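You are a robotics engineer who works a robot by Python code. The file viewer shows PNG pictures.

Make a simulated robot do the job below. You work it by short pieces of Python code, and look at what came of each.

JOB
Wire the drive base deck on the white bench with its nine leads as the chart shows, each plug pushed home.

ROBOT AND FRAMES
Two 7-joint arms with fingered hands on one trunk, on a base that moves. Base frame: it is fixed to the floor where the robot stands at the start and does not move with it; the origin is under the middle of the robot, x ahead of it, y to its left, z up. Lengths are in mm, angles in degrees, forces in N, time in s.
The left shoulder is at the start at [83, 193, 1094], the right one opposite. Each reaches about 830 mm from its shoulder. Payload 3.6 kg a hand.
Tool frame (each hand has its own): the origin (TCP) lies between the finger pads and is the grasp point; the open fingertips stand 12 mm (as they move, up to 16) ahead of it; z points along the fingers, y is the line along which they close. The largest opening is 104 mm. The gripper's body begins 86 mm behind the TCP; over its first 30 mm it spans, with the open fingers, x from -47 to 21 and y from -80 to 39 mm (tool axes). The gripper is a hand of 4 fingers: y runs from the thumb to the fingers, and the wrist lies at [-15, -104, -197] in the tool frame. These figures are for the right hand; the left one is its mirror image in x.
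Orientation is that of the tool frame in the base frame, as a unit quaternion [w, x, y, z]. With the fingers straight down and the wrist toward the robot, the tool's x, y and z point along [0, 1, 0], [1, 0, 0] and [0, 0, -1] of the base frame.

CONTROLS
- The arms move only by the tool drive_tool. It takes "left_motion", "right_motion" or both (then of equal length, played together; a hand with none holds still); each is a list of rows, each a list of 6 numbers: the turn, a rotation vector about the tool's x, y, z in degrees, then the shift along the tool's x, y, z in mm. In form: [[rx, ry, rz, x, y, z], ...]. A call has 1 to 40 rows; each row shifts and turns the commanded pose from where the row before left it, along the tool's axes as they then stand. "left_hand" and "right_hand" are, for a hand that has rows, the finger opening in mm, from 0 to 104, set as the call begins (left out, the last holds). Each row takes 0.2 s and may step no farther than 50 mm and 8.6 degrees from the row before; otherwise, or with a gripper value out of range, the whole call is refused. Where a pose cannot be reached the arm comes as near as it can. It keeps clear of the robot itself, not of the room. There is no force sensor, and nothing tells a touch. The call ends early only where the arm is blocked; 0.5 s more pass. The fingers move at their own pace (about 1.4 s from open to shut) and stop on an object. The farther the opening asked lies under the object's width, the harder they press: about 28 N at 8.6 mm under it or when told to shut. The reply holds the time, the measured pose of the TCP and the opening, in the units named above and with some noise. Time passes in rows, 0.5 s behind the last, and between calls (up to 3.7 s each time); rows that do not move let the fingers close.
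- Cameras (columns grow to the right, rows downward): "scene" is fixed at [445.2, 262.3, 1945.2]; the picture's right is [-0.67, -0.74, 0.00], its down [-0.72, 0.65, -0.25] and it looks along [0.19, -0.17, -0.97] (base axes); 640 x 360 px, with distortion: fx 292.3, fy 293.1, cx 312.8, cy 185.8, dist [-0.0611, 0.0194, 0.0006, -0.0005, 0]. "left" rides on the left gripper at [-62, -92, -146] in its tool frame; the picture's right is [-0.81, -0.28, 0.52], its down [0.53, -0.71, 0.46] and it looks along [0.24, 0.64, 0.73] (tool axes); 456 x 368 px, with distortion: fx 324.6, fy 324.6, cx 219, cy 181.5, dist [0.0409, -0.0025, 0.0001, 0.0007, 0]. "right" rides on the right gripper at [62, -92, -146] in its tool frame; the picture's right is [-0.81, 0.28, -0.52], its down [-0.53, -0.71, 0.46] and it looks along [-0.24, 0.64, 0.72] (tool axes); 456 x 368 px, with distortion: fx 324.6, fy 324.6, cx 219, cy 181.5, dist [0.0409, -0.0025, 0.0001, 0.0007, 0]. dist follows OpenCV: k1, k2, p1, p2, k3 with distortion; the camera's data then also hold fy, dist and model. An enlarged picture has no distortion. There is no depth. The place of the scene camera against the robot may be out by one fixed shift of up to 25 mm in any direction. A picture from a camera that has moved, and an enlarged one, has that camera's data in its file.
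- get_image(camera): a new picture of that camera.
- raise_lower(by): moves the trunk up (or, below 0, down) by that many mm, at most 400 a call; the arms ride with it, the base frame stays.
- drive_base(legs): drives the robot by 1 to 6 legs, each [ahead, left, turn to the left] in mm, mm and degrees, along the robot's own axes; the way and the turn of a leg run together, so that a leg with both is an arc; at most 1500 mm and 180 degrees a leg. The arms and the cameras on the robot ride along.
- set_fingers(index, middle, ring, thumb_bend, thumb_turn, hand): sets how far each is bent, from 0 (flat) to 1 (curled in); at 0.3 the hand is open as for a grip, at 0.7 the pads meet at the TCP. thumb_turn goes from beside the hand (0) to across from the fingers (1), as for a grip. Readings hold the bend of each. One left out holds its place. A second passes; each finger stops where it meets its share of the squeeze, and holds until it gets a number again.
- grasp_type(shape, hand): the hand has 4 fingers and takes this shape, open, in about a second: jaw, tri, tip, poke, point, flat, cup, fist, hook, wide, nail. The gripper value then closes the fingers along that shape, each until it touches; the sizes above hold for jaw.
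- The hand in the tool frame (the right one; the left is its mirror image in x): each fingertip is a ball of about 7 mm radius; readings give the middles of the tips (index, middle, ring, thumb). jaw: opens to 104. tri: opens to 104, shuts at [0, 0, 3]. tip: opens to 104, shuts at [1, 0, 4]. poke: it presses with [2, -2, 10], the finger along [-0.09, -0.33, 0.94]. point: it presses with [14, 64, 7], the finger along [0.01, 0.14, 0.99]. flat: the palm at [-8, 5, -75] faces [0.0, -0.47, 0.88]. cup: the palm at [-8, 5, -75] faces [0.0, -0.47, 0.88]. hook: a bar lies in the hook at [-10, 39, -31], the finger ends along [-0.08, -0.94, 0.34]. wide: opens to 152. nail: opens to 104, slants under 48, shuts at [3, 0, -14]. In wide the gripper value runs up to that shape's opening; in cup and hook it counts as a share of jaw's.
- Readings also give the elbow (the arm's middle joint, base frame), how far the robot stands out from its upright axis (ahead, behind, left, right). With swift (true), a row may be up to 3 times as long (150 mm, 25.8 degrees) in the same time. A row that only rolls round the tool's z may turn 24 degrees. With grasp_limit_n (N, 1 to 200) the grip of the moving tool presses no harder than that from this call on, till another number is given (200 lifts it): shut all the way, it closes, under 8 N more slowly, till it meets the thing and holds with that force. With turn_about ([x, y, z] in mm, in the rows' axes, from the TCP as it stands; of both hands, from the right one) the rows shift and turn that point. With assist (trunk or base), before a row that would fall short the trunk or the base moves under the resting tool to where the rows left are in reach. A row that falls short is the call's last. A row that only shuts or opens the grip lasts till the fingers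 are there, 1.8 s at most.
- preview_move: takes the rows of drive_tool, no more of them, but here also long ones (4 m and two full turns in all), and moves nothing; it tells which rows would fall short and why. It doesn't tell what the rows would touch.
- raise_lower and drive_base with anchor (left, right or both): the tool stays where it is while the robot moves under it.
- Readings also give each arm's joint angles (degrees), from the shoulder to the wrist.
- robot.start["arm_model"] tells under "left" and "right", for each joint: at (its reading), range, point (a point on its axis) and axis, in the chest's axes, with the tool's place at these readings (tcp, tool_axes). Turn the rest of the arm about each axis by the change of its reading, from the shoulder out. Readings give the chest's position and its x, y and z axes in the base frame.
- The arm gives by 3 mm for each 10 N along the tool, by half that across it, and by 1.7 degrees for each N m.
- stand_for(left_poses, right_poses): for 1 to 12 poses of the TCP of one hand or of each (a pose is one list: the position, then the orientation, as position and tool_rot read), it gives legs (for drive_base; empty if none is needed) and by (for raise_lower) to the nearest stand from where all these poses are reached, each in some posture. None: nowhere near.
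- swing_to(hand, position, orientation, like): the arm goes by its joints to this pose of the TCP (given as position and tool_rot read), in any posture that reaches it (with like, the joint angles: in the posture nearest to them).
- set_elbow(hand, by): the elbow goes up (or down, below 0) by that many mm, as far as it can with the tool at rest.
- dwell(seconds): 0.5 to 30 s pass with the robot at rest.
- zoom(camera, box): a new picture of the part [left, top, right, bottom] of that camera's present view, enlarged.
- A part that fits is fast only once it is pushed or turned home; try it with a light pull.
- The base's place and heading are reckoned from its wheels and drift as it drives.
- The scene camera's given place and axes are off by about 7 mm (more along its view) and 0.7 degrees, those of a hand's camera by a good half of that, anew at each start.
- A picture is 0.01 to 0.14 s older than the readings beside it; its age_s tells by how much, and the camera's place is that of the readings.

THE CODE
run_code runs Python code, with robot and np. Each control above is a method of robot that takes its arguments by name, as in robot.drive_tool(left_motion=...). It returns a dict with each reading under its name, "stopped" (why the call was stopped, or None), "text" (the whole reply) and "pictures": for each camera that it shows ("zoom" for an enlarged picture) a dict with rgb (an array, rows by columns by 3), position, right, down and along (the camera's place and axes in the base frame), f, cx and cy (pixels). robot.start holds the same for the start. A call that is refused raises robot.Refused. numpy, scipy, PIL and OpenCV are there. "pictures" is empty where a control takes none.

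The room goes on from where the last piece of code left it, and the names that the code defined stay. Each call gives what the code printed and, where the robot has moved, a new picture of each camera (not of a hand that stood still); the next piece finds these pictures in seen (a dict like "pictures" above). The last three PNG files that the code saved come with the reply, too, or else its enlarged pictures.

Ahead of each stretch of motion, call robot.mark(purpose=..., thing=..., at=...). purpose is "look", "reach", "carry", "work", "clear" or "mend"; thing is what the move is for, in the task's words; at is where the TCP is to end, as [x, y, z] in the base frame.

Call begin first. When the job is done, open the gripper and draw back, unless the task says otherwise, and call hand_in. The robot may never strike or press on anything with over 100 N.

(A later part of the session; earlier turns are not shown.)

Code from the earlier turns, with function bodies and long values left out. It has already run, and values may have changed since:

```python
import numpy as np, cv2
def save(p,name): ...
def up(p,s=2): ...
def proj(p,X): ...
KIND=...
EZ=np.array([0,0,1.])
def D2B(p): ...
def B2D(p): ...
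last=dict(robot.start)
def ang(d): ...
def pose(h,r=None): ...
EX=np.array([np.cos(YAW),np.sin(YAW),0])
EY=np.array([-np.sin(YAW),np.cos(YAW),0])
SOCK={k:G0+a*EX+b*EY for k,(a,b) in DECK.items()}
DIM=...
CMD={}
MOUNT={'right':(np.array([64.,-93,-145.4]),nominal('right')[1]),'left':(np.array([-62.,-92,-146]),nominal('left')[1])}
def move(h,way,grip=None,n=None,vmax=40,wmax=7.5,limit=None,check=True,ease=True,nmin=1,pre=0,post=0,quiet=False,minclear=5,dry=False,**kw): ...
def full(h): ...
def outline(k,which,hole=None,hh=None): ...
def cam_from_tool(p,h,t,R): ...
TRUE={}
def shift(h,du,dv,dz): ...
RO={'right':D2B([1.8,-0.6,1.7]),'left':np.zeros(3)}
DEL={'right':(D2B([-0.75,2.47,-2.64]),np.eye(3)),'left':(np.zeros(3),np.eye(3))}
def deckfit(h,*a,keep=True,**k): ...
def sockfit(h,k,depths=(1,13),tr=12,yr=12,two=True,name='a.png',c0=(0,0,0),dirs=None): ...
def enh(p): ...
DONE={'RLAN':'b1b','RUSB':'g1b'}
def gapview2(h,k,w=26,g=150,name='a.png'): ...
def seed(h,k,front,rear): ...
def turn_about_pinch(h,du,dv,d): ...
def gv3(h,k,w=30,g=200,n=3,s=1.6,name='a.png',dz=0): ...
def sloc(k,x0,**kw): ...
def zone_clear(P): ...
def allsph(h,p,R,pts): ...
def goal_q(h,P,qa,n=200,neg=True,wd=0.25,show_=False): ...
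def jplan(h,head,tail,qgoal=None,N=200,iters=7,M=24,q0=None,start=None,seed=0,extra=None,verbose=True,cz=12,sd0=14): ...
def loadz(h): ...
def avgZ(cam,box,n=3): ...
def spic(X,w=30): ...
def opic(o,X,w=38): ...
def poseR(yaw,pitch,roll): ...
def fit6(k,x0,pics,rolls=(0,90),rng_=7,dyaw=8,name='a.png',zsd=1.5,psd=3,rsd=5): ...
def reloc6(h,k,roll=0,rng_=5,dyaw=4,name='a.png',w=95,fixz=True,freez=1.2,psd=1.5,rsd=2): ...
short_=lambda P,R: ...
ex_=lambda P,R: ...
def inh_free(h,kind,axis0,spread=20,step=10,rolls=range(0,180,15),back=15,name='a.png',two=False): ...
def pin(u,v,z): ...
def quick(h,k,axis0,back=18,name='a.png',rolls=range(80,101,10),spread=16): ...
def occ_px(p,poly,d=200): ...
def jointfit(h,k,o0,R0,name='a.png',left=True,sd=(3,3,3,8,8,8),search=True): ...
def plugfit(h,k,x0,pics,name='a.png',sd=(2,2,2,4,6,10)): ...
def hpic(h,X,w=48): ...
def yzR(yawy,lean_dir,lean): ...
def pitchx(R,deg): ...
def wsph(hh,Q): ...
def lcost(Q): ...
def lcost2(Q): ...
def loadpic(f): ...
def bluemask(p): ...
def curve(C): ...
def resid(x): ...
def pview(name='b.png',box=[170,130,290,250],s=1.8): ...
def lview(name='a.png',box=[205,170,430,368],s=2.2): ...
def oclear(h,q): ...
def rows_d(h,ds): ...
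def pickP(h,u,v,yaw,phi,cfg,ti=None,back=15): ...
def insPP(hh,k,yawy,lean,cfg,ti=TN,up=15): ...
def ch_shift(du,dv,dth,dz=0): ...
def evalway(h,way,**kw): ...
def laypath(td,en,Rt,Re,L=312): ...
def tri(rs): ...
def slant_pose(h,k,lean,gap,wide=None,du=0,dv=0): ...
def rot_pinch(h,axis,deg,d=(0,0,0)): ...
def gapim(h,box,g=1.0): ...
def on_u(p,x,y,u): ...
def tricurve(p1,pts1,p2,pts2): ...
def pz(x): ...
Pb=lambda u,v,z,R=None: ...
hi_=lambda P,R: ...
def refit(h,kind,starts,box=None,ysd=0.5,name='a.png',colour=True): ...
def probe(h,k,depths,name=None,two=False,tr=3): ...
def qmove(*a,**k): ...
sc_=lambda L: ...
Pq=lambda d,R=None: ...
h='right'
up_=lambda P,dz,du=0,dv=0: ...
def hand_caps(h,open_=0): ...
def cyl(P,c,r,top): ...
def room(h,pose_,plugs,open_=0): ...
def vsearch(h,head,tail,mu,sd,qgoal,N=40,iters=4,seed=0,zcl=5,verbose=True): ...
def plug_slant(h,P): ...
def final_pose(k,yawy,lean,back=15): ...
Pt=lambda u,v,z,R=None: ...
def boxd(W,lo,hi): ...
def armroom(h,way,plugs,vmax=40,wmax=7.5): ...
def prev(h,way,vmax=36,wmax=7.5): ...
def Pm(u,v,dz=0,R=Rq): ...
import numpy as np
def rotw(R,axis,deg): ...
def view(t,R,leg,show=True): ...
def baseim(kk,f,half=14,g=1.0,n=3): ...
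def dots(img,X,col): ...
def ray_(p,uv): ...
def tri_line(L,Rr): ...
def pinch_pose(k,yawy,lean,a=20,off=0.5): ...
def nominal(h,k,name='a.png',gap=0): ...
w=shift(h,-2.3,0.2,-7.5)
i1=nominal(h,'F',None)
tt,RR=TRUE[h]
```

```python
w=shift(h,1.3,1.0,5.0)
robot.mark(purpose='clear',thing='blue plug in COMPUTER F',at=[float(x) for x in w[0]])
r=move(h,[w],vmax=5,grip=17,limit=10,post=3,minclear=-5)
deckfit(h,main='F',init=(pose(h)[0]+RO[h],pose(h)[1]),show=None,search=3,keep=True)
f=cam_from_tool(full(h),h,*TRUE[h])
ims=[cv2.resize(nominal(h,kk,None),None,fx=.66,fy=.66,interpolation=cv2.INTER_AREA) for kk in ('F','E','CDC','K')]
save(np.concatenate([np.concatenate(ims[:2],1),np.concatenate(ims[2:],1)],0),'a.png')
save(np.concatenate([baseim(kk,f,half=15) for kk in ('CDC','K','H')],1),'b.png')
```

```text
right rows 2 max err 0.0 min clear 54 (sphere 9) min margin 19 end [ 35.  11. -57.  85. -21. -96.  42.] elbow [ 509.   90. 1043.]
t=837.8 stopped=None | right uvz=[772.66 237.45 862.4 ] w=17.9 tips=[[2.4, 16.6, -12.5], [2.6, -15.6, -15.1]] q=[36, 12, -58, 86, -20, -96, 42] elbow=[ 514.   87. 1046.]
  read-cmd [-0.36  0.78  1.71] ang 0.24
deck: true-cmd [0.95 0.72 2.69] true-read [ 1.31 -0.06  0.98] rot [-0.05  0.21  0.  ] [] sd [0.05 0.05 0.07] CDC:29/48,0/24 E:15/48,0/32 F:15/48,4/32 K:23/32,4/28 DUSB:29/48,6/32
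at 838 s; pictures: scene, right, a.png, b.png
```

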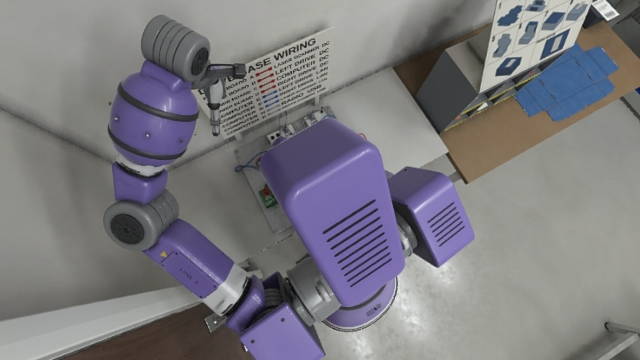

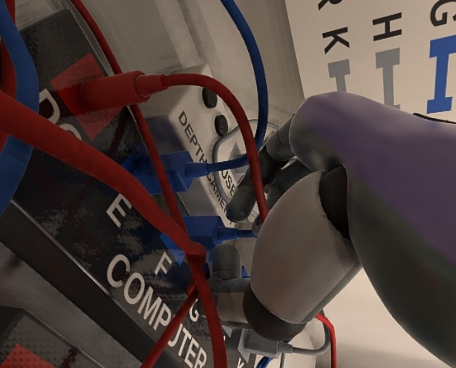

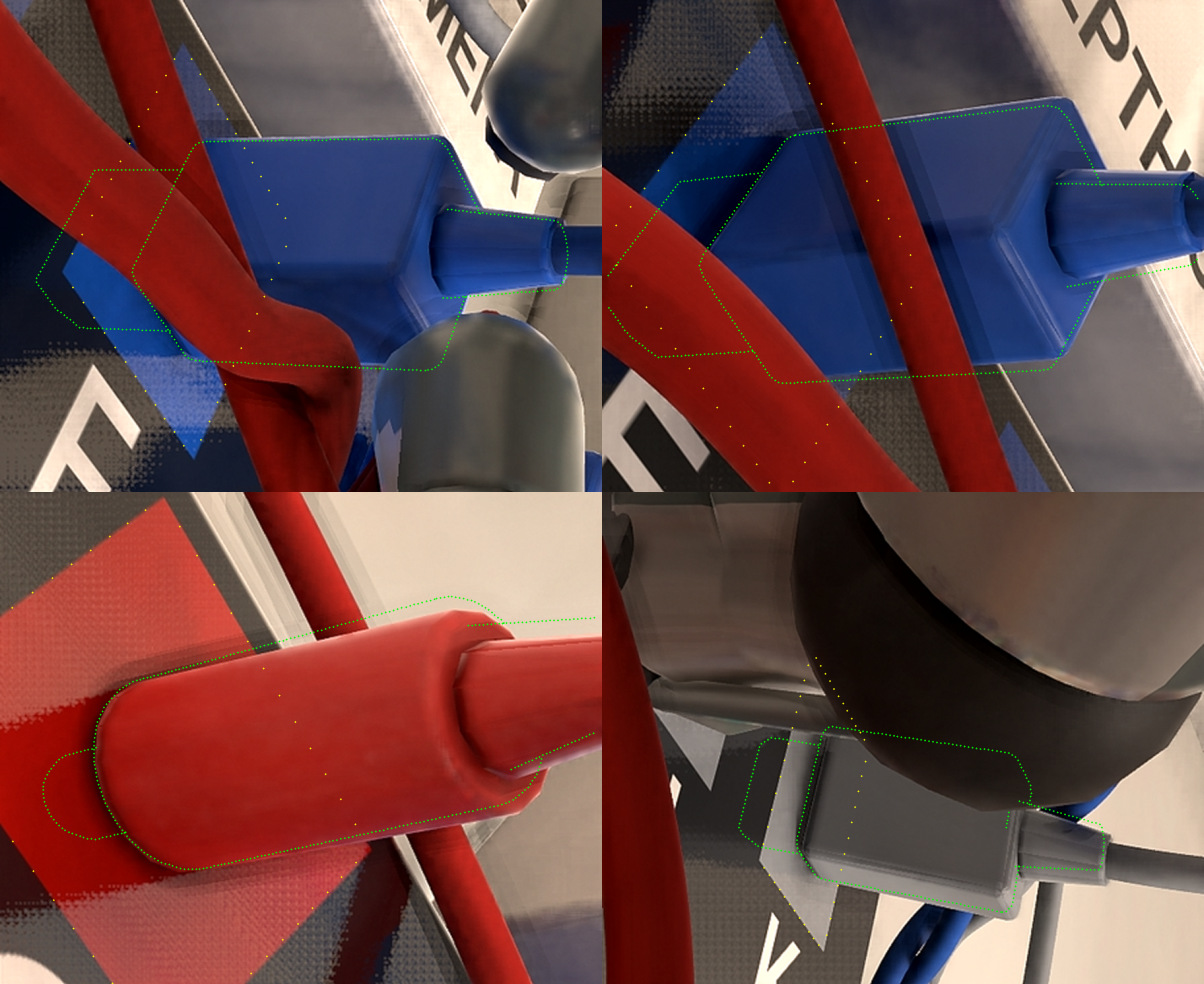

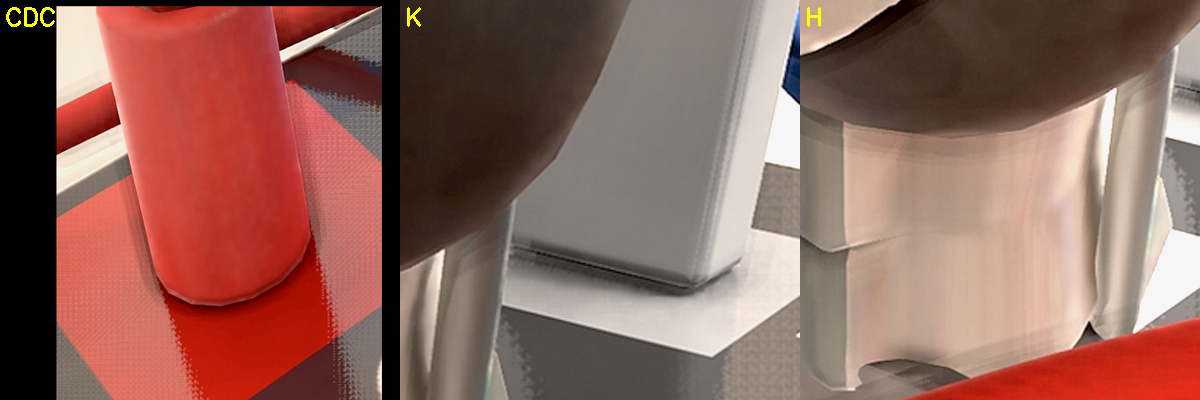

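```python
for i in range(2):
    deckfit(h,main='K',init=TRUE[h],show=None,search=0,keep=False)
    x=sockfit(h,'K',depths=(6.5,9.5),tr=3,yr=0,two=False,name='a.png')
tt,RR=TRUE[h]
def closeup(h,kk,name=None,n=5,S=3,wh=(620,620)):
    tt,RR=TRUE[h]; ref=cam_from_tool(full(h),h,tt,RR); C=SOCK[kk]; u,v=proj(ref,C+EZ*4); u=np.clip(u,38,418); v=np.clip(v,30.7,337.3)
    z=cam_from_tool(avgZ(h,[u-38,v-30.65,u+38,v+30.65],n),h,tt,RR)
    im=z['rgb'].astype(float); im=((im/np.percentile(im,95)).clip(0,1.2)**0.6*215).clip(0,255).astype(np.uint8)
    big=cv2.resize(im,None,fx=S,fy=S,interpolation=cv2.INTER_CUBIC); big2=big.copy()
    def dots(img,X,col):
        for p in proj(z,X): cv2.circle(img,(int(round((p[0]+.5)*S-.5)),int(round((p[1]+.5)*S-.5))),1,col,-1)
    dots(big2,outline(kk,'sq')[0],(255,255,0))
    D=DIM[KIND[kk]]; s_=np.linspace(-1,1,16); dv=B2D(z['position']-C)
    for g_,col in ((0,(0,255,0)),(1,(255,0,0) if KIND[kk]!='dc' else (0,255,255))):
        if KIND[kk]=='dc': a0=np.arctan2(dv[1],dv[0]); X=np.array([C+EZ*g_+(EX*np.cos(a0+a*1.4)+EY*np.sin(a0+a*1.4))*D['W']/2 for a in s_])
        else: X=np.array([C+EZ*g_+EX*a*D['W']/2+np.sign(dv[1])*EY*D['T']/2 for a in s_]+[C+EZ*g_+np.sign(dv[0])*EX*D['W']/2+EY*a*D['T']/2 for a in s_])
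        dots(big2,X,col)
    cu,cv_=proj(z,C+EZ*3)*S; x0=int(np.clip(cu-wh[0]/2,0,big.shape[1]-wh[0])); y0=int(np.clip(cv_-wh[1]/2,0,big.shape[0]-wh[1]))
    out=np.concatenate([big[y0:y0+wh[1],x0:x0+wh[0]],big2[y0:y0+wh[1],x0:x0+wh[0]]],1)
    if name: save(out,name)
    return out
closeup(h,'K','b.png');
```

```text
deck: true-cmd [0.93 0.71 2.71] true-read [ 1.29 -0.07  1.  ] rot [0.   0.01 0.  ] [] sd [0.03 0.03 0.03] CDC:29/48,0/24 E:14/48,0/32 F:22/48,2/32 K:20/32,7/28 DUSB:29/48,9/32
in K: off -0.2 -0.1 depth 7.69 (of 8.9) tilt -0.0 5.2 yaw 3.0 inl 0.66 tips in plug axes [ -19.62   24.25 -134.57  -21.64   -7.94 -136.41]
deck: true-cmd [0.94 0.71 2.7 ] true-read [ 1.3  -0.07  0.99] rot [-0. -0. -0.] [] sd [0.03 0.03 0.03] CDC:29/48,0/24 E:13/48,0/32 F:22/48,2/32 K:20/32,9/28 DUSB:29/48,7/32
in K: off -0.1 -0.1 depth 7.81 (of 8.9) tilt -0.3 6.3 yaw 1.9 inl 0.65 tips in plug axes [ -17.12   21.44 -135.48  -18.93  -10.79 -136.73]
at 838 s; pictures: a.png, b.png
```

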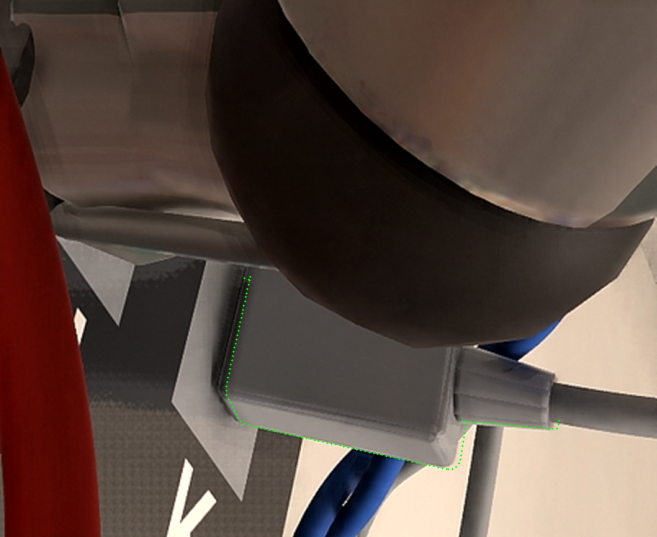

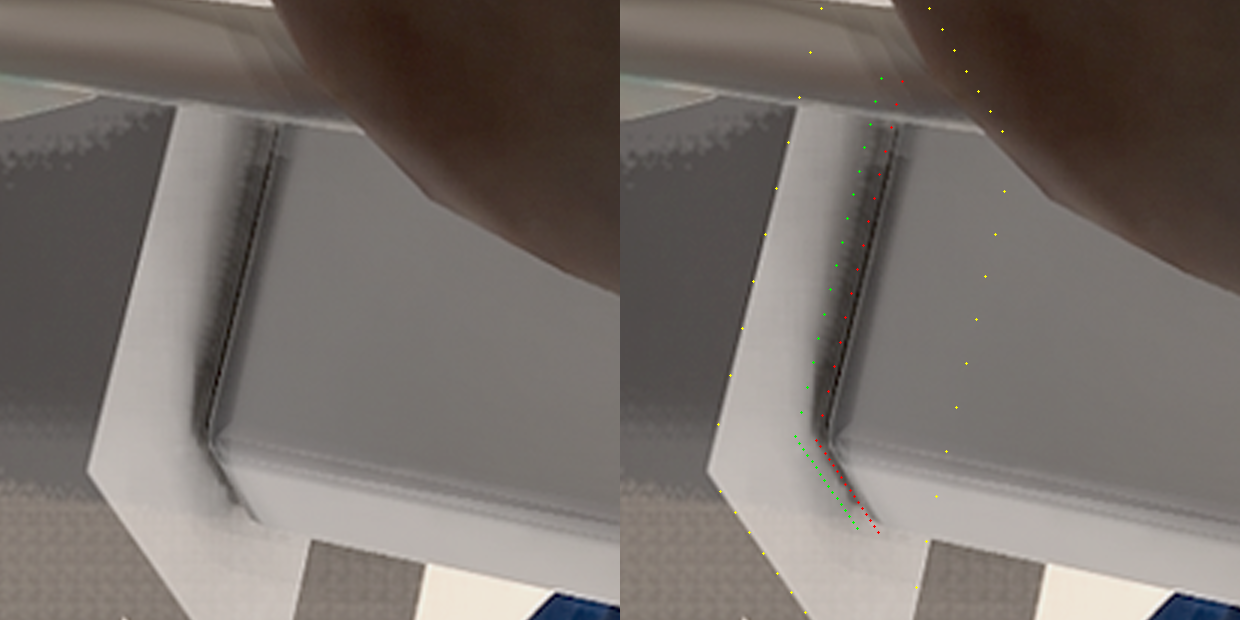

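```python
DONE['F']='b1a (re-pressed flush)'
def sh_pose(k,yawy=3,lean=36,a=36.5):
    P=pinch_pose(k,yawy,lean,a=a,off=0.0); return P[0]-ang(yawy)*0.5,P[1]
c0=CMD[h]; side=ang(93)
PK=sh_pose('K')
way=[(c0[0]+side*12+EZ*24,c0[1]),(c0[0]+side*6+EZ*74,c0[1]),(PK[0]+side*55+EZ*80,PK[1]),(PK[0]+side*20+EZ*52,PK[1])]
print(evalway(h,way+[PK]),prev(h,way+[PK]))
print(armroom(h,way+[PK],['E','F','G','H','SDC','SLAN','LLAN','A','B']))
print(B2D(PK[0]+PK[1]@MOUNT[h][0]))
lview('m.png',[340,30,456,200],2.2)
```

```text
{'n': 8, 'err': np.float64(0.0), 'clear': 58, 'marg': 9, 'q6': 86, 'oc': 217, 'cam': 0, 'dq': 7, 'end': array([ 21.,  24., -38., 100., -21., -86.,  30.])} every row is in reach
{'E': (19, -11), 'F': (-14, -27), 'G': (21, 1), 'H': (23, -21), 'SDC': (44, 16), 'SLAN': (57, 28), 'LLAN': (73, 28), 'A': (85, 55), 'B': (77, 44)}
[673.   235.49 943.02]
at 838 s; pictures: scene, m.png
```

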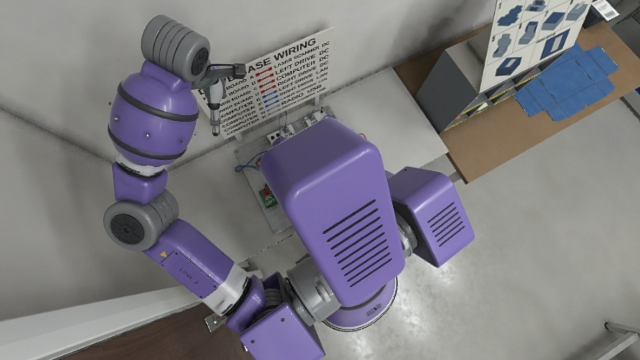

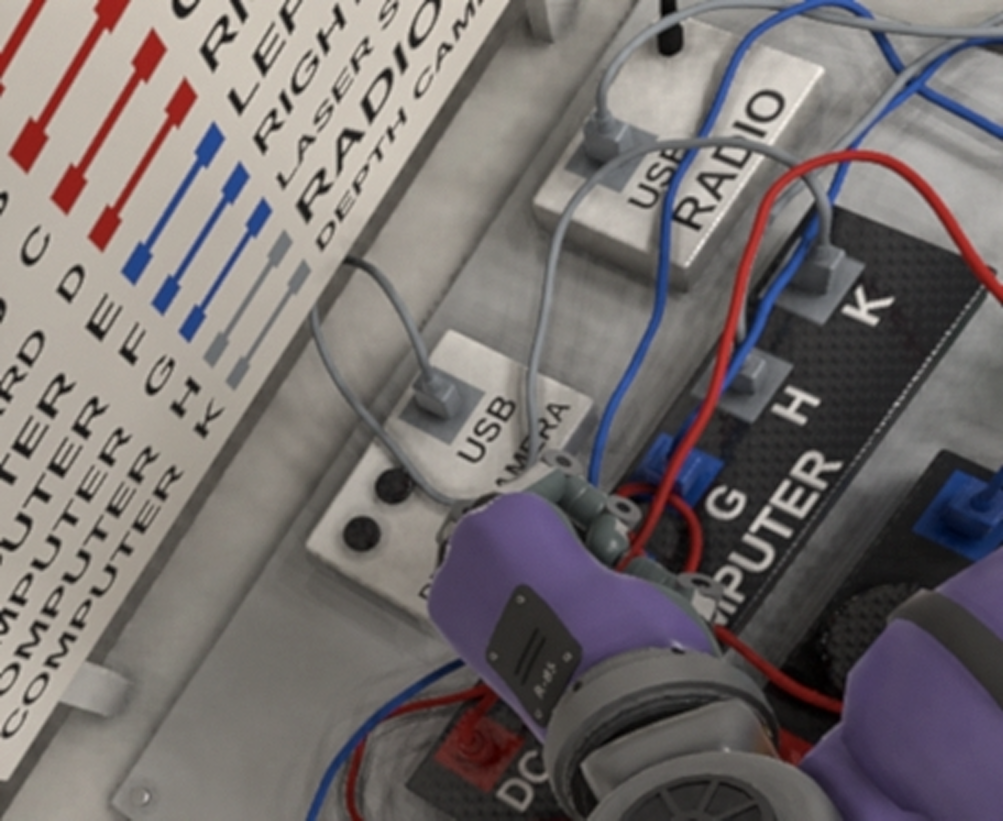

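```python
robot.mark(purpose='reach',thing='grey plug in COMPUTER K, to press it fully home',at=[float(x) for x in PK[0]])
wh=(PK[0]+side*30+EZ*66,PK[1])
r=move(h,[way[0],way[1],(PK[0]+side*70+EZ*80,PK[1]),wh],vmax=30,limit=200,minclear=-5)
k='K'
deckfit(h,main='K',show=None,search=4,keep=True)
f=cam_from_tool(full(h),h,*TRUE[h]); save(up({'rgb':np.clip(f['rgb']*1.3,0,255).astype(np.uint8)},2),'b.png')
for kk,C in SOCK.items():
    u,v=proj(f,C)
    if (C-f['position'])@f['along']>0 and 0<u<456 and 0<v<368: print(kk,round(u),round(v),end='; ')
lview('m.png',[310,30,456,220],2.2)
```

```text
right rows 8 max err 0.0 min clear 69 (sphere 9) min margin 10 end [ 24.  20. -35. 108. -23. -97.  21.] elbow [ 464.   31. 1030.]
t=840.4 stopped=None | right uvz=[772.52 133.89 929.4 ] w=16.7 tips=[[2.8, 16.5, -13.7], [2.6, -15.6, -15.1]] q=[34, 29, -50, 108, -12, -101, 34] elbow=[ 502.   -9. 1065.]
  read-cmd [1.03 0.62 0.39] ang 0.16
deck: true-cmd [3.18 0.95 1.88] true-read [2.15 0.33 1.49] rot [0.19 0.14 0.07] [] sd [0.03 0.03 0.05] G:22/46,0/32 H:30/48,1/32 K:17/48,1/32 DUSB:30/48,0/32 RUSB:32/48,0/32
G 31 164; H 79 218; K 116 259; DUSB 106 62; RUSB 176 184;
at 840 s; pictures: scene, right, b.png, m.png
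```

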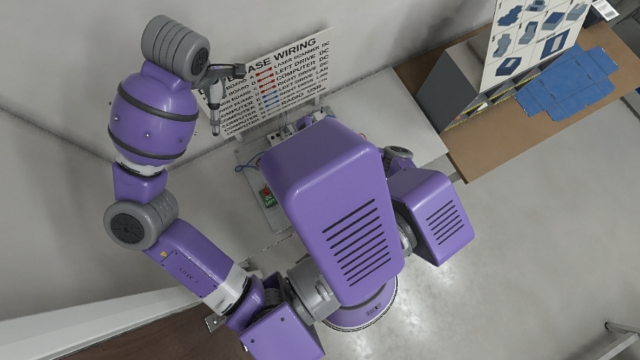

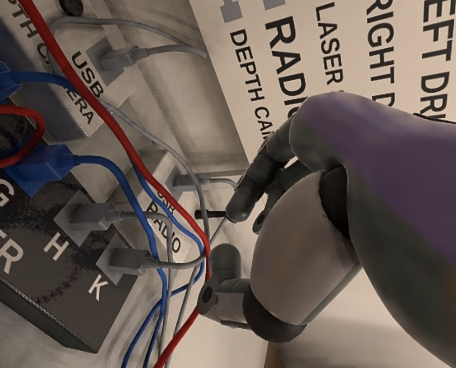

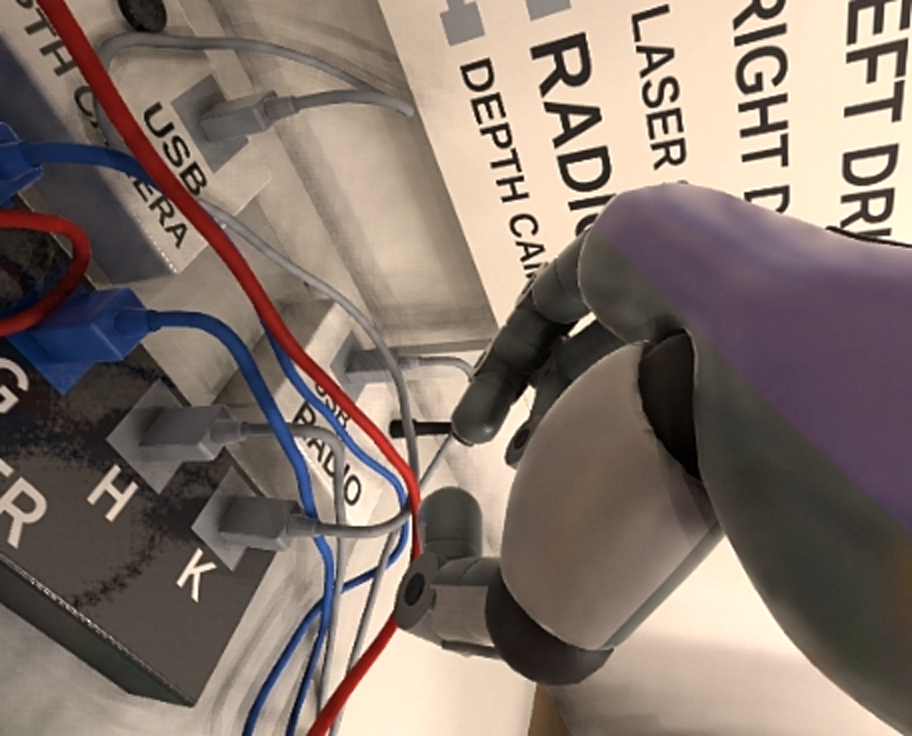

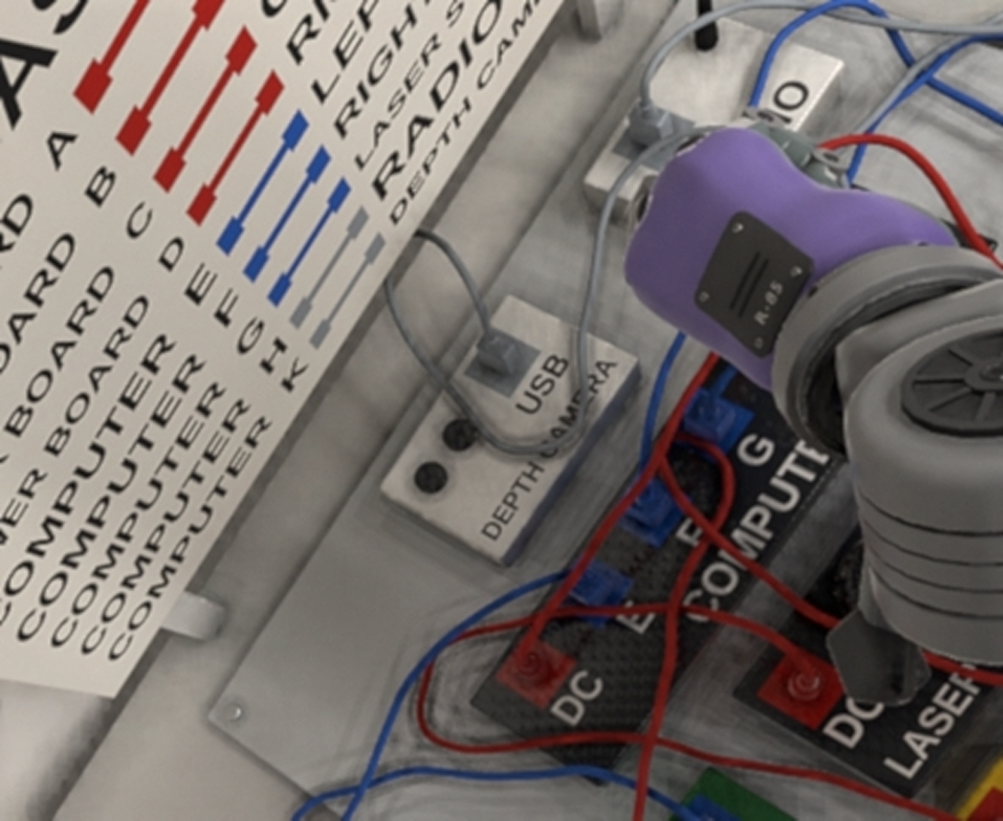

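```python
T0=TRUE[h]; ims=[]
for kk in ('G','H','K','DUSB','RUSB'):
    try:
        deckfit(h,main=kk,init=T0,show=None,search=0,keep=False)
        l=DIM[KIND[kk]]['l']; sockfit(h,kk,depths=(l-2.5,l+.8),tr=3,yr=0,two=False,name=None)
        ims.append(cv2.resize(nominal(h,kk,None),None,fx=.6,fy=.6,interpolation=cv2.INTER_AREA))
    except Exception as e: print(kk,'err',repr(e))
save(np.concatenate([np.concatenate(ims[:2],1),np.concatenate(ims[2:4],1)],0),'a.png')
closeup(h,'RUSB','b.png'); save(ims[4],'c.png'); TRUE[h]=T0
```

```text
deck: true-cmd [3.17 0.97 1.91] true-read [2.13 0.35 1.52] rot [-0.    0.    0.01] [] sd [0.03 0.03 0.06] G:21/46,0/32 H:30/48,1/32 K:25/48,2/32 DUSB:30/48,0/32 RUSB:32/48,0/32
in G: off -0.3 0.2 depth 12.20 (of 12.9) tilt 1.8 0.4 yaw 0.1 inl 0.71 tips in plug axes [-100.36   21.     56.41 -102.74  -11.02   57.43]
deck: true-cmd [3.17 0.98 1.91] true-read [2.13 0.37 1.52] rot [-0.01  0.    0.  ] [] sd [0.03 0.04 0.06] G:21/46,0/32 H:30/48,1/32 K:24/48,2/32 DUSB:30/48,0/32 RUSB:32/48,0/32
in H: off 0.1 0.3 depth 8.43 (of 8.9) tilt -0.6 -1.2 yaw 0.6 inl 0.75 tips in plug axes [-100.61   16.25   15.62 -101.6   -15.86   16.38]
deck: true-cmd [3.17 0.97 1.89] true-read [2.13 0.35 1.5 ] rot [-0.01 -0.01  0.01] [] sd [0.03 0.03 0.05] G:22/46,0/32 H:30/48,0/32 K:17/48,2/32 DUSB:30/48,0/32 RUSB:32/48,0/32
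in K: off 0.2 -0.5 depth 8.73 (of 8.9) tilt 0.6 3.9 yaw -1.5 inl 0.65 tips in plug axes [ -98.43   17.37  -38.9  -100.18  -14.66  -37.11]
deck: true-cmd [3.15 0.97 1.93] true-read [2.12 0.35 1.53] rot [-0. -0.  0.] [] sd [0.03 0.02 0.04] G:21/46,0/32 H:30/48,1/32 K:25/48,3/32 DUSB:30/48,1/32 RUSB:33/48,0/32
in DUSB: off 0.5 -0.3 depth 8.77 (of 8.9) tilt -0.7 2.2 yaw -1.2 inl 0.66 tips in plug axes [-102.8   -77.86   71.47 -103.77 -109.93   73.15]
deck: true-cmd [3.15 1.   1.94] true-read [2.12 0.38 1.54] rot [-0.02  0.01 -0.  ] [] sd [0.04 0.03 0.04] G:22/46,0/32 H:30/48,1/32 K:25/48,2/32 DUSB:30/48,1/32 RUSB:28/48,0/32
in RUSB: off -0.0 0.1 depth 8.53 (of 8.9) tilt -2.7 0.9 yaw -1.6 inl 0.63 tips in plug axes [ -96.33  -83.43  -45.19  -96.18 -115.5   -43.24]
at 840 s; pictures: a.png, b.png, c.png
```

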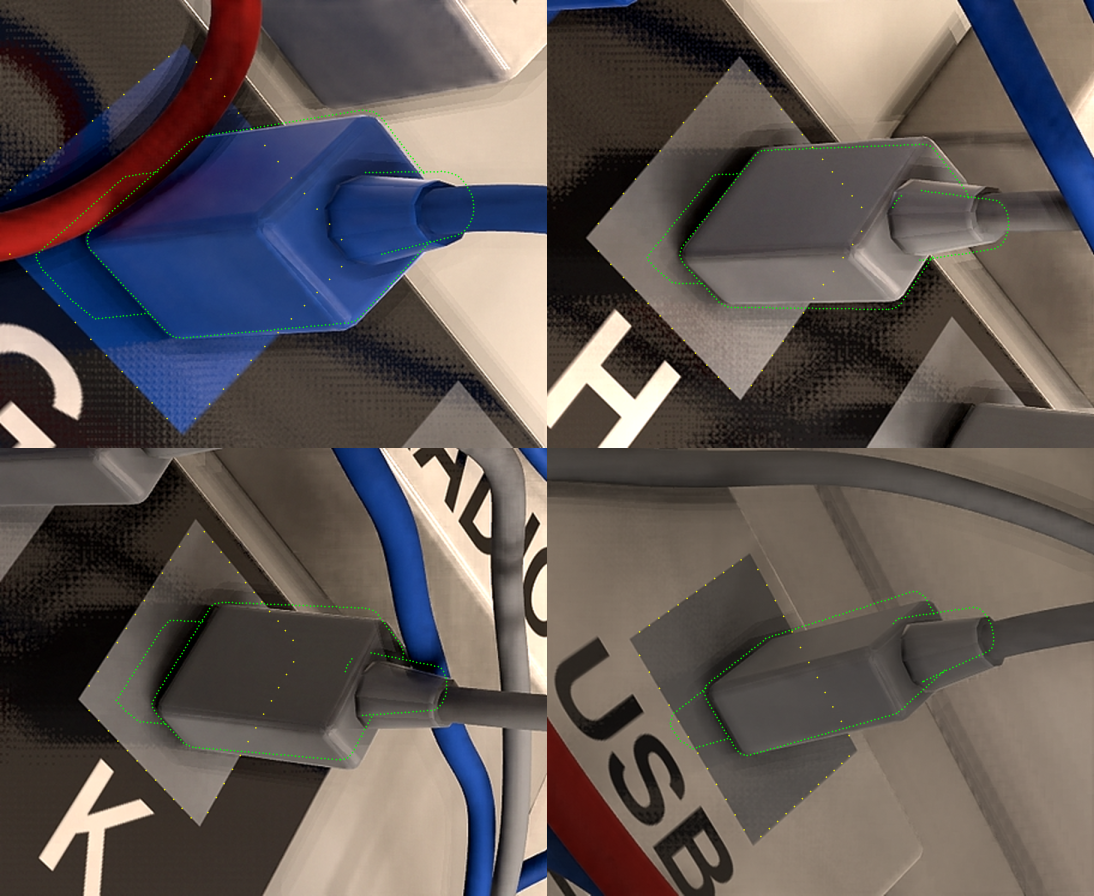

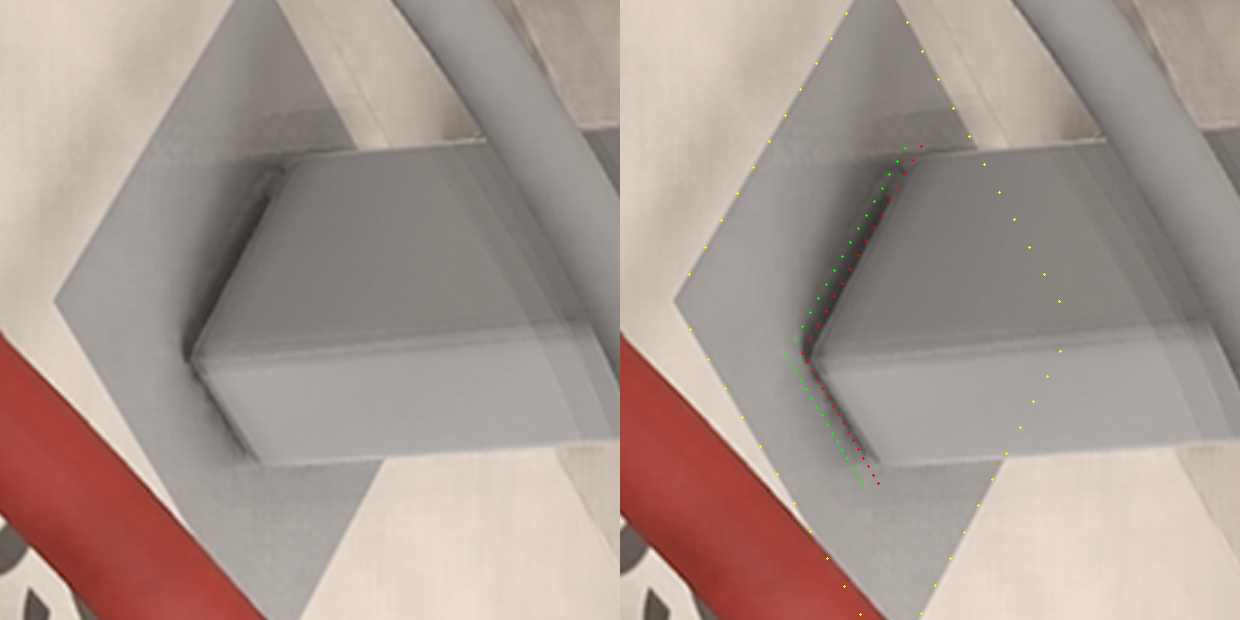

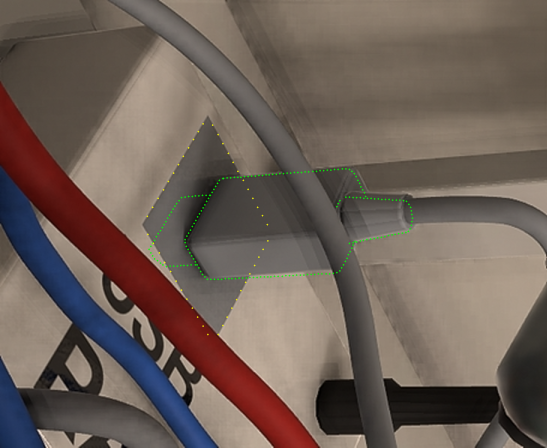

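```python
deckfit(h,main='K',init=T0,show=None,search=0,keep=True)
DEL[h]=(DEL[h][0]+D2B([-0.7,0,0.8]),DEL[h][1])
PK=sh_pose('K',a=37.5)
r=move(h,[(PK[0]+side*17+EZ*20,PK[1]),(PK[0]+side*8+EZ*6,PK[1]),PK],vmax=16,grip=11,limit=6,post=1,minclear=-5)
def tipsrel(k):
    tt,RR=TRUE[h]; tp=np.array(last[h+'_fingertips']); a=B2D(tp[0]@RR.T+tt-SOCK[k]); b=B2D(tp[3]@RR.T+tt-SOCK[k]); print('tips',a.round(1),b.round(1),'mid',((a+b)/2).round(1)); return (a+b)/2
deckfit(h,main='K',show=None,search=3,keep=True); m_=tipsrel('K')
nominal(h,'K'); f=full(h); save(up({'rgb':np.clip(f['rgb']*1.3,0,255).astype(np.uint8)},2),'b.png')
```

```text
deck: true-cmd [3.17 0.96 1.89] true-read [2.13 0.34 1.5 ] rot [-0.01 -0.01  0.01] [] sd [0.03 0.03 0.05] G:21/46,0/32 H:30/48,1/32 K:17/48,2/32 DUSB:30/48,0/32 RUSB:32/48,0/32
right rows 6 max err 0.0 min clear 59 (sphere 9) min margin 15 end [ 27.  30. -48. 100. -15. -89.  37.] elbow [ 474.  -18. 1052.]
t=842.3 stopped=None | right uvz=[772.27 106.58 868.  ] w=11.5 tips=[[2.9, 12.8, -12.9], [3.0, -13.6, -14.6]] q=[29, 31, -50, 100, -14, -90, 39] elbow=[ 485.  -22. 1057.]
  read-cmd [0.75 3.51 4.  ] ang 0.13
deck: true-cmd [2.9  3.38 3.78] true-read [ 2.15 -0.13 -0.22] rot [0.13 0.13 0.07] [] sd [0.04 0.04 0.05] G:25/48,0/32 H:38/48,0/32 K:17/48,0/32 RUSB:16/48,1/32
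tips [13.6  2.7 37.4] [-12.8   2.3  38.8] mid [ 0.4  2.5 38.1]
at 842 s; pictures: scene, right, a.png, b.png
```

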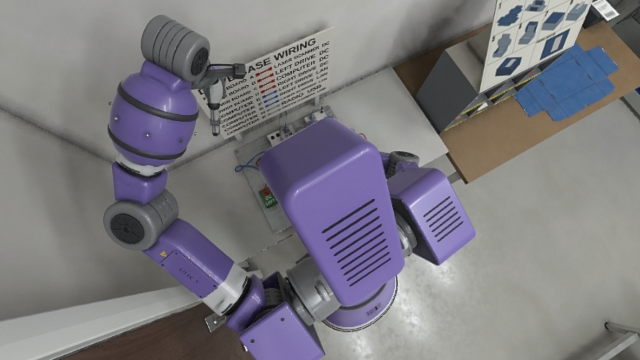

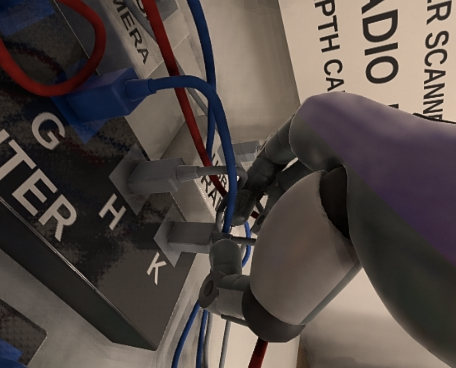

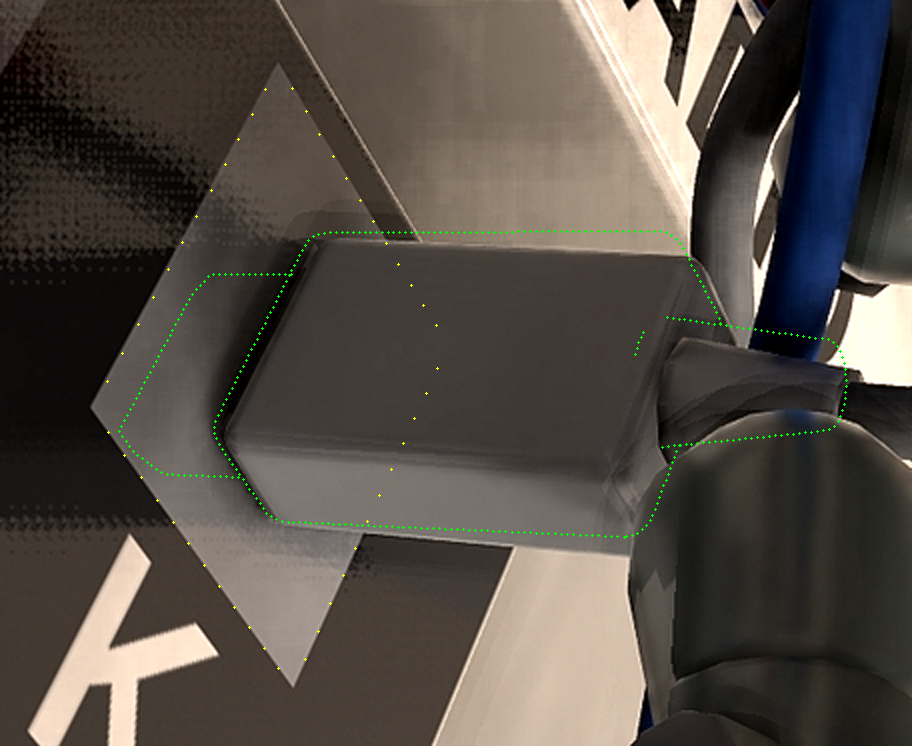

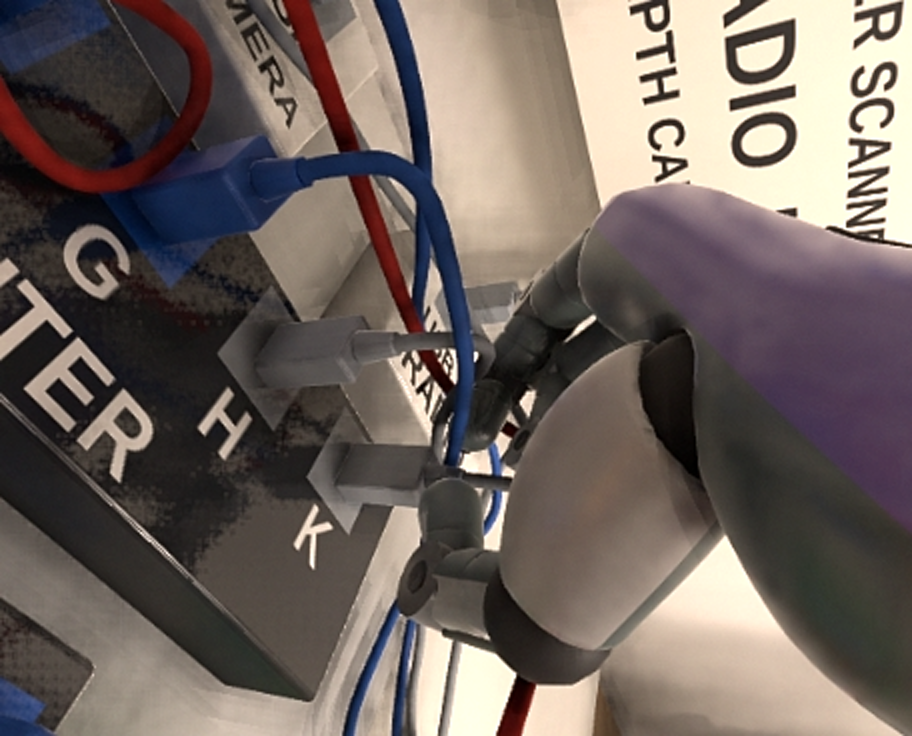

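```python
w1=shift(h,2.2,-2.6,-3.0); w2=shift(h,1.2,-2.8,-7.8)
robot.mark(purpose='work',thing='grey plug pushed home in COMPUTER K',at=[float(x) for x in w2[0]])
r=move(h,[w1,w2],vmax=3.5,post=1,minclear=-5)
deckfit(h,main='K',init=(pose(h)[0]+RO[h],pose(h)[1]),show=None,search=3,keep=False); m_=tipsrel('K')
nominal(h,'K'); x=sockfit(h,'K',depths=(7,9.8),tr=3,yr=0,two=False,name=None)
```

```text
right rows 4 max err 0.0 min clear 52 (sphere 9) min margin 26 end [ 27.  31. -49.  99. -15. -88.  39.] elbow [ 476.  -21. 1054.]
t=843.7 stopped=None | right uvz=[773.   102.53 859.5 ] w=11.5 tips=[[2.9, 12.8, -12.9], [2.0, -13.5, -14.9]] q=[28, 32, -50, 99, -14, -88, 40] elbow=[ 478.  -20. 1056.]
  read-cmd [0.27 2.26 3.3 ] ang 0.16
deck: true-cmd [1.57 2.42 4.75] true-read [1.3  0.16 1.45] rot [-0.27  0.57 -0.24] [] sd [0.03 0.04 0.04] G:32/48,0/32 H:38/48,0/32 K:31/48,0/32 RUSB:10/48,10/32
tips [13.6 -1.1 30.5] [-12.6  -1.9  32.8] mid [ 0.5 -1.5 31.6]
in K: off -0.7 -0.0 depth 7.74 (of 8.9) tilt 0.9 2.0 yaw -4.3 inl 0.71 tips in plug axes [-29.06  14.73  -1.08 -31.86 -11.38   1.6 ]
at 844 s; pictures: scene, right, a.png
```

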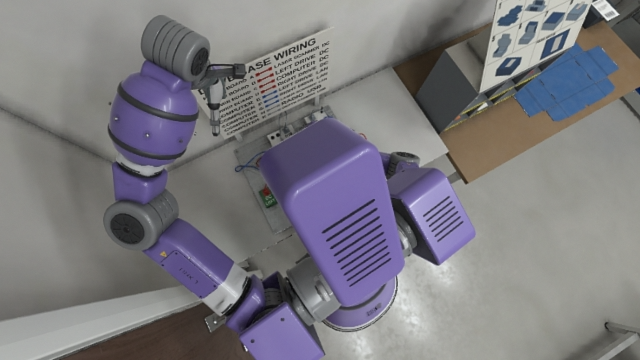

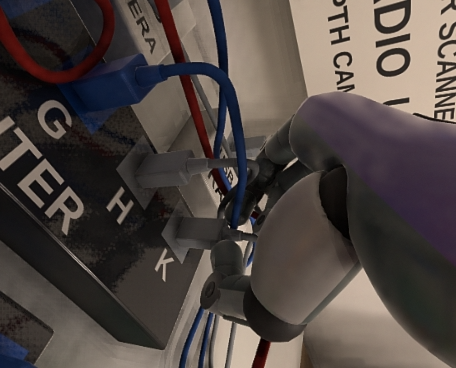

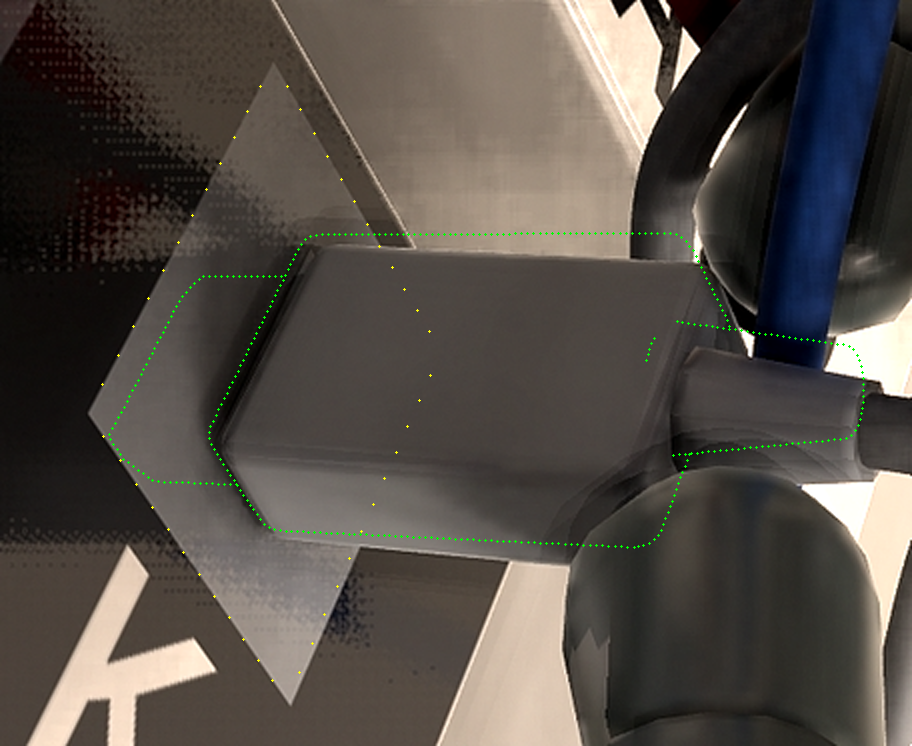

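```python
w=shift(h,1.3,0.8,-4.0)
r=move(h,[w],vmax=3,post=1,minclear=-5)
deckfit(h,main='K',init=(pose(h)[0]+RO[h],pose(h)[1]),show=None,search=3,keep=False); m_=tipsrel('K')
nominal(h,'K'); x=sockfit(h,'K',depths=(7,9.8),tr=3,yr=0,two=False,name=None)
```

```text
right rows 2 max err 0.0 min clear 48 (sphere 9) min margin 28 end [ 28.  31. -50.  98. -15. -87.  40.] elbow [ 478.  -20. 1055.]
t=844.9 stopped=None | right uvz=[774.94 103.02 855.6 ] w=11.7 tips=[[2.9, 12.8, -12.9], [2.0, -13.5, -14.9]] q=[28, 31, -50, 98, -14, -87, 40] elbow=[ 478.  -17. 1059.]
  read-cmd [0.91 1.96 3.4 ] ang 0.24
deck: true-cmd [1.96 1.75 5.73] true-read [ 1.05 -0.21  2.33] rot [-0.18  0.55 -0.21] [] sd [0.03 0.04 0.04] G:31/48,0/32 H:38/48,0/32 K:31/48,1/32 RUSB:11/48,8/32
tips [15.3 -1.  27.5] [-11.   -1.8  29.8] mid [ 2.1 -1.4 28.6]
in K: off -0.3 -0.2 depth 8.41 (of 8.9) tilt -3.8 4.8 yaw -2.1 inl 0.69 tips in plug axes [-27.91  13.66  -2.04 -28.53 -12.67  -0.34]
at 845 s; pictures: scene, a.png
```

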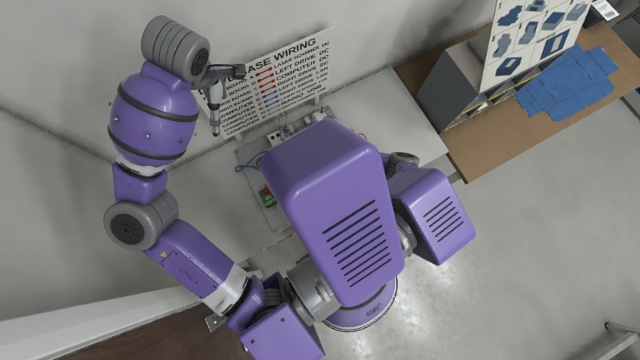

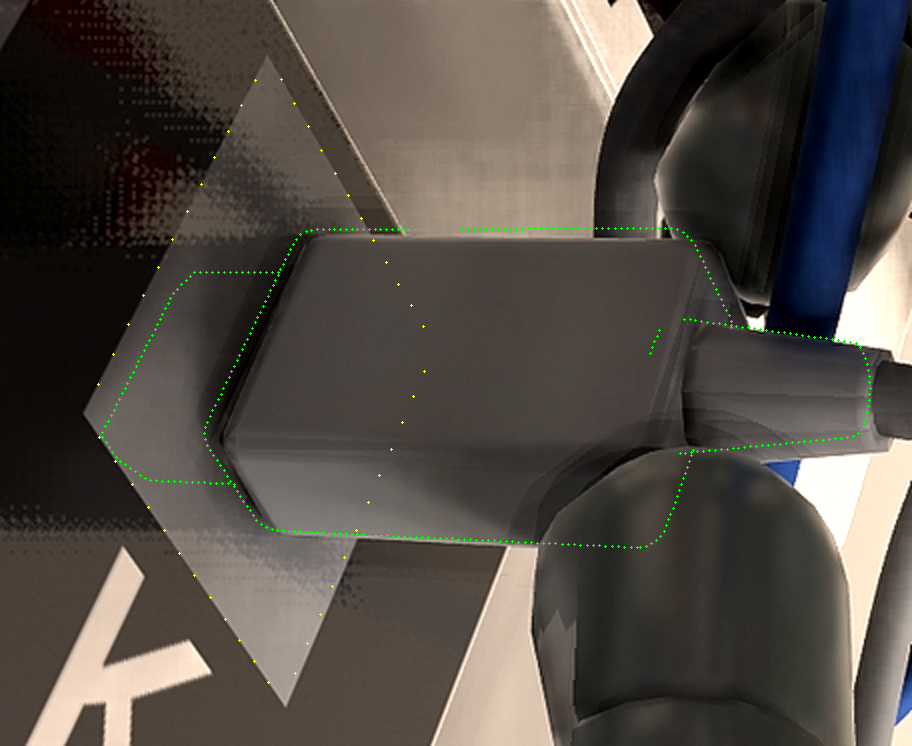

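```python
w=shift(h,-2.2,1.8,-3.0)
r=move(h,[w],vmax=2.5,grip=0,limit=200,pre=4,post=1,minclear=-5)
deckfit(h,main='K',init=(pose(h)[0]+RO[h],pose(h)[1]),show=None,search=3,keep=False); m_=tipsrel('K')
nominal(h,'K'); x=sockfit(h,'K',depths=(7,9.8),tr=3,yr=0,two=False,name=None)
```

```text
right rows 2 max err 0.0 min clear 45 (sphere 9) min margin 28 end [ 28.  30. -50.  97. -15. -87.  40.] elbow [ 476.  -18. 1053.]
t=846.6 stopped=None | right uvz=[774.53 102.61 855.4 ] w=10.7 tips=[[2.7, 11.9, -14.6], [2.0, -13.5, -14.9]] q=[28, 31, -50, 98, -15, -87, 40] elbow=[ 480.  -23. 1056.]
  read-cmd [ 2.7  -0.25  6.2 ] ang 0.55
deck: true-cmd [3.58 0.15 8.17] true-read [0.88 0.4  1.97] rot [-0.03  0.33  0.01] [] sd [0.04 0.04 0.05] G:27/48,0/32 H:38/48,0/32 K:18/48,1/32 RUSB:23/48,3/32
tips [13.6 -0.  28.6] [-11.7  -1.7  29.1] mid [ 1.  -0.9 28.9]
in K: off 0.2 -0.4 depth 8.58 (of 8.9) tilt 1.7 -0.8 yaw -1.0 inl 0.61 tips in plug axes [-27.81  14.24  -0.23 -29.1  -11.05   1.92]
at 847 s; pictures: scene, a.png
```

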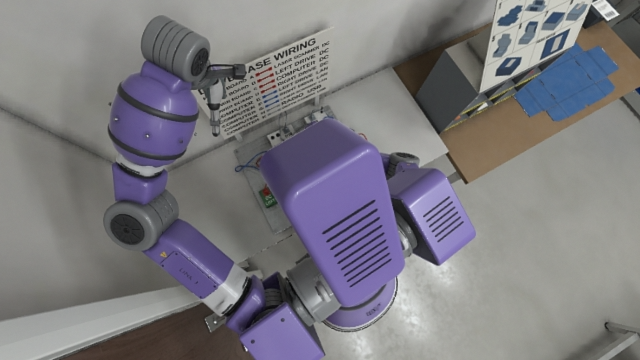

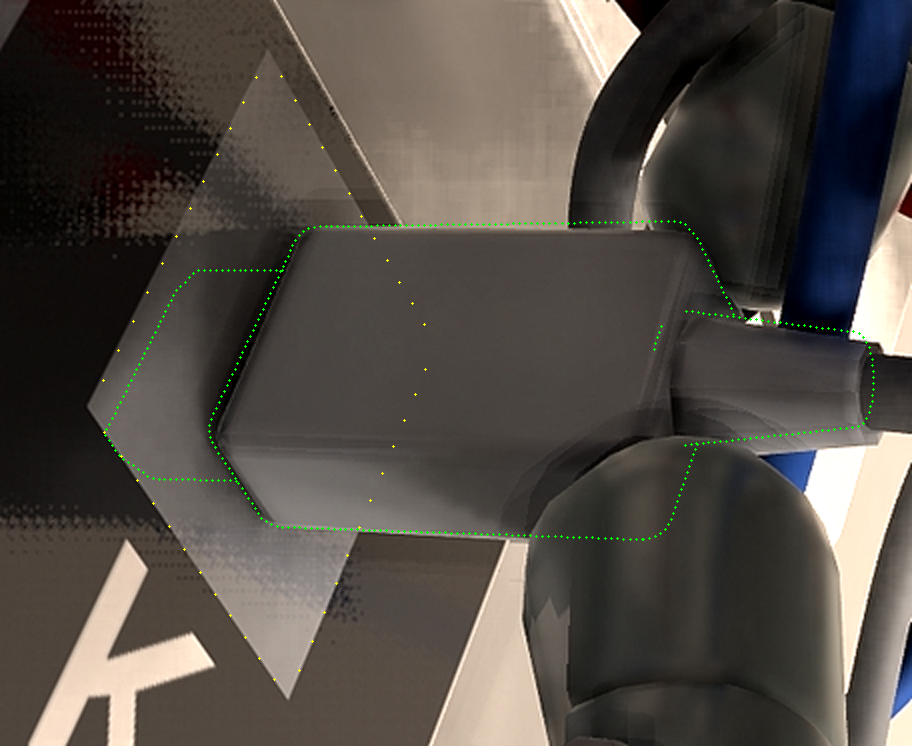

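```python
w=shift(h,-0.6,1.2,-2.0)
r=move(h,[w],vmax=2.5,post=1,minclear=-5)
deckfit(h,main='K',init=(pose(h)[0]+RO[h],pose(h)[1]),show=None,search=3,keep=False); m_=tipsrel('K')
x=sockfit(h,'K',depths=(7,9.8),tr=3,yr=0,two=False,name=None); closeup(h,'K','a.png');
```

```text
right rows 1 max err 0.0 min clear 43 (sphere 9) min margin 28 end [ 28.  30. -50.  97. -15. -87.  40.] elbow [ 476.  -17. 1053.]
t=847.2 stopped=None | right uvz=[773.98 104.74 854.7 ] w=10.7 tips=[[2.3, 12.9, -13.5], [0.6, -14.3, -14.5]] q=[28, 31, -50, 98, -15, -87, 40] elbow=[ 478.  -18. 1053.]
  read-cmd [2.75 0.68 7.5 ] ang 0.64
deck: true-cmd [3.8  0.23 8.84] true-read [ 1.05 -0.45  1.34] rot [ 0.02  0.33 -0.05] [] sd [0.04 0.04 0.04] G:26/48,0/32 H:38/48,1/32 K:23/48,0/32 RUSB:22/48,4/32
tips [14.3  0.3 26.6] [-12.8  -1.8  28.3] mid [ 0.8 -0.7 27.4]
in K: off -0.1 0.1 depth 9.00 (of 8.9) tilt -2.1 2.0 yaw 0.2 inl 0.65 tips in plug axes [-27.15  13.44  -1.06 -27.91 -13.75   0.95]
at 847 s; pictures: scene, a.png
```

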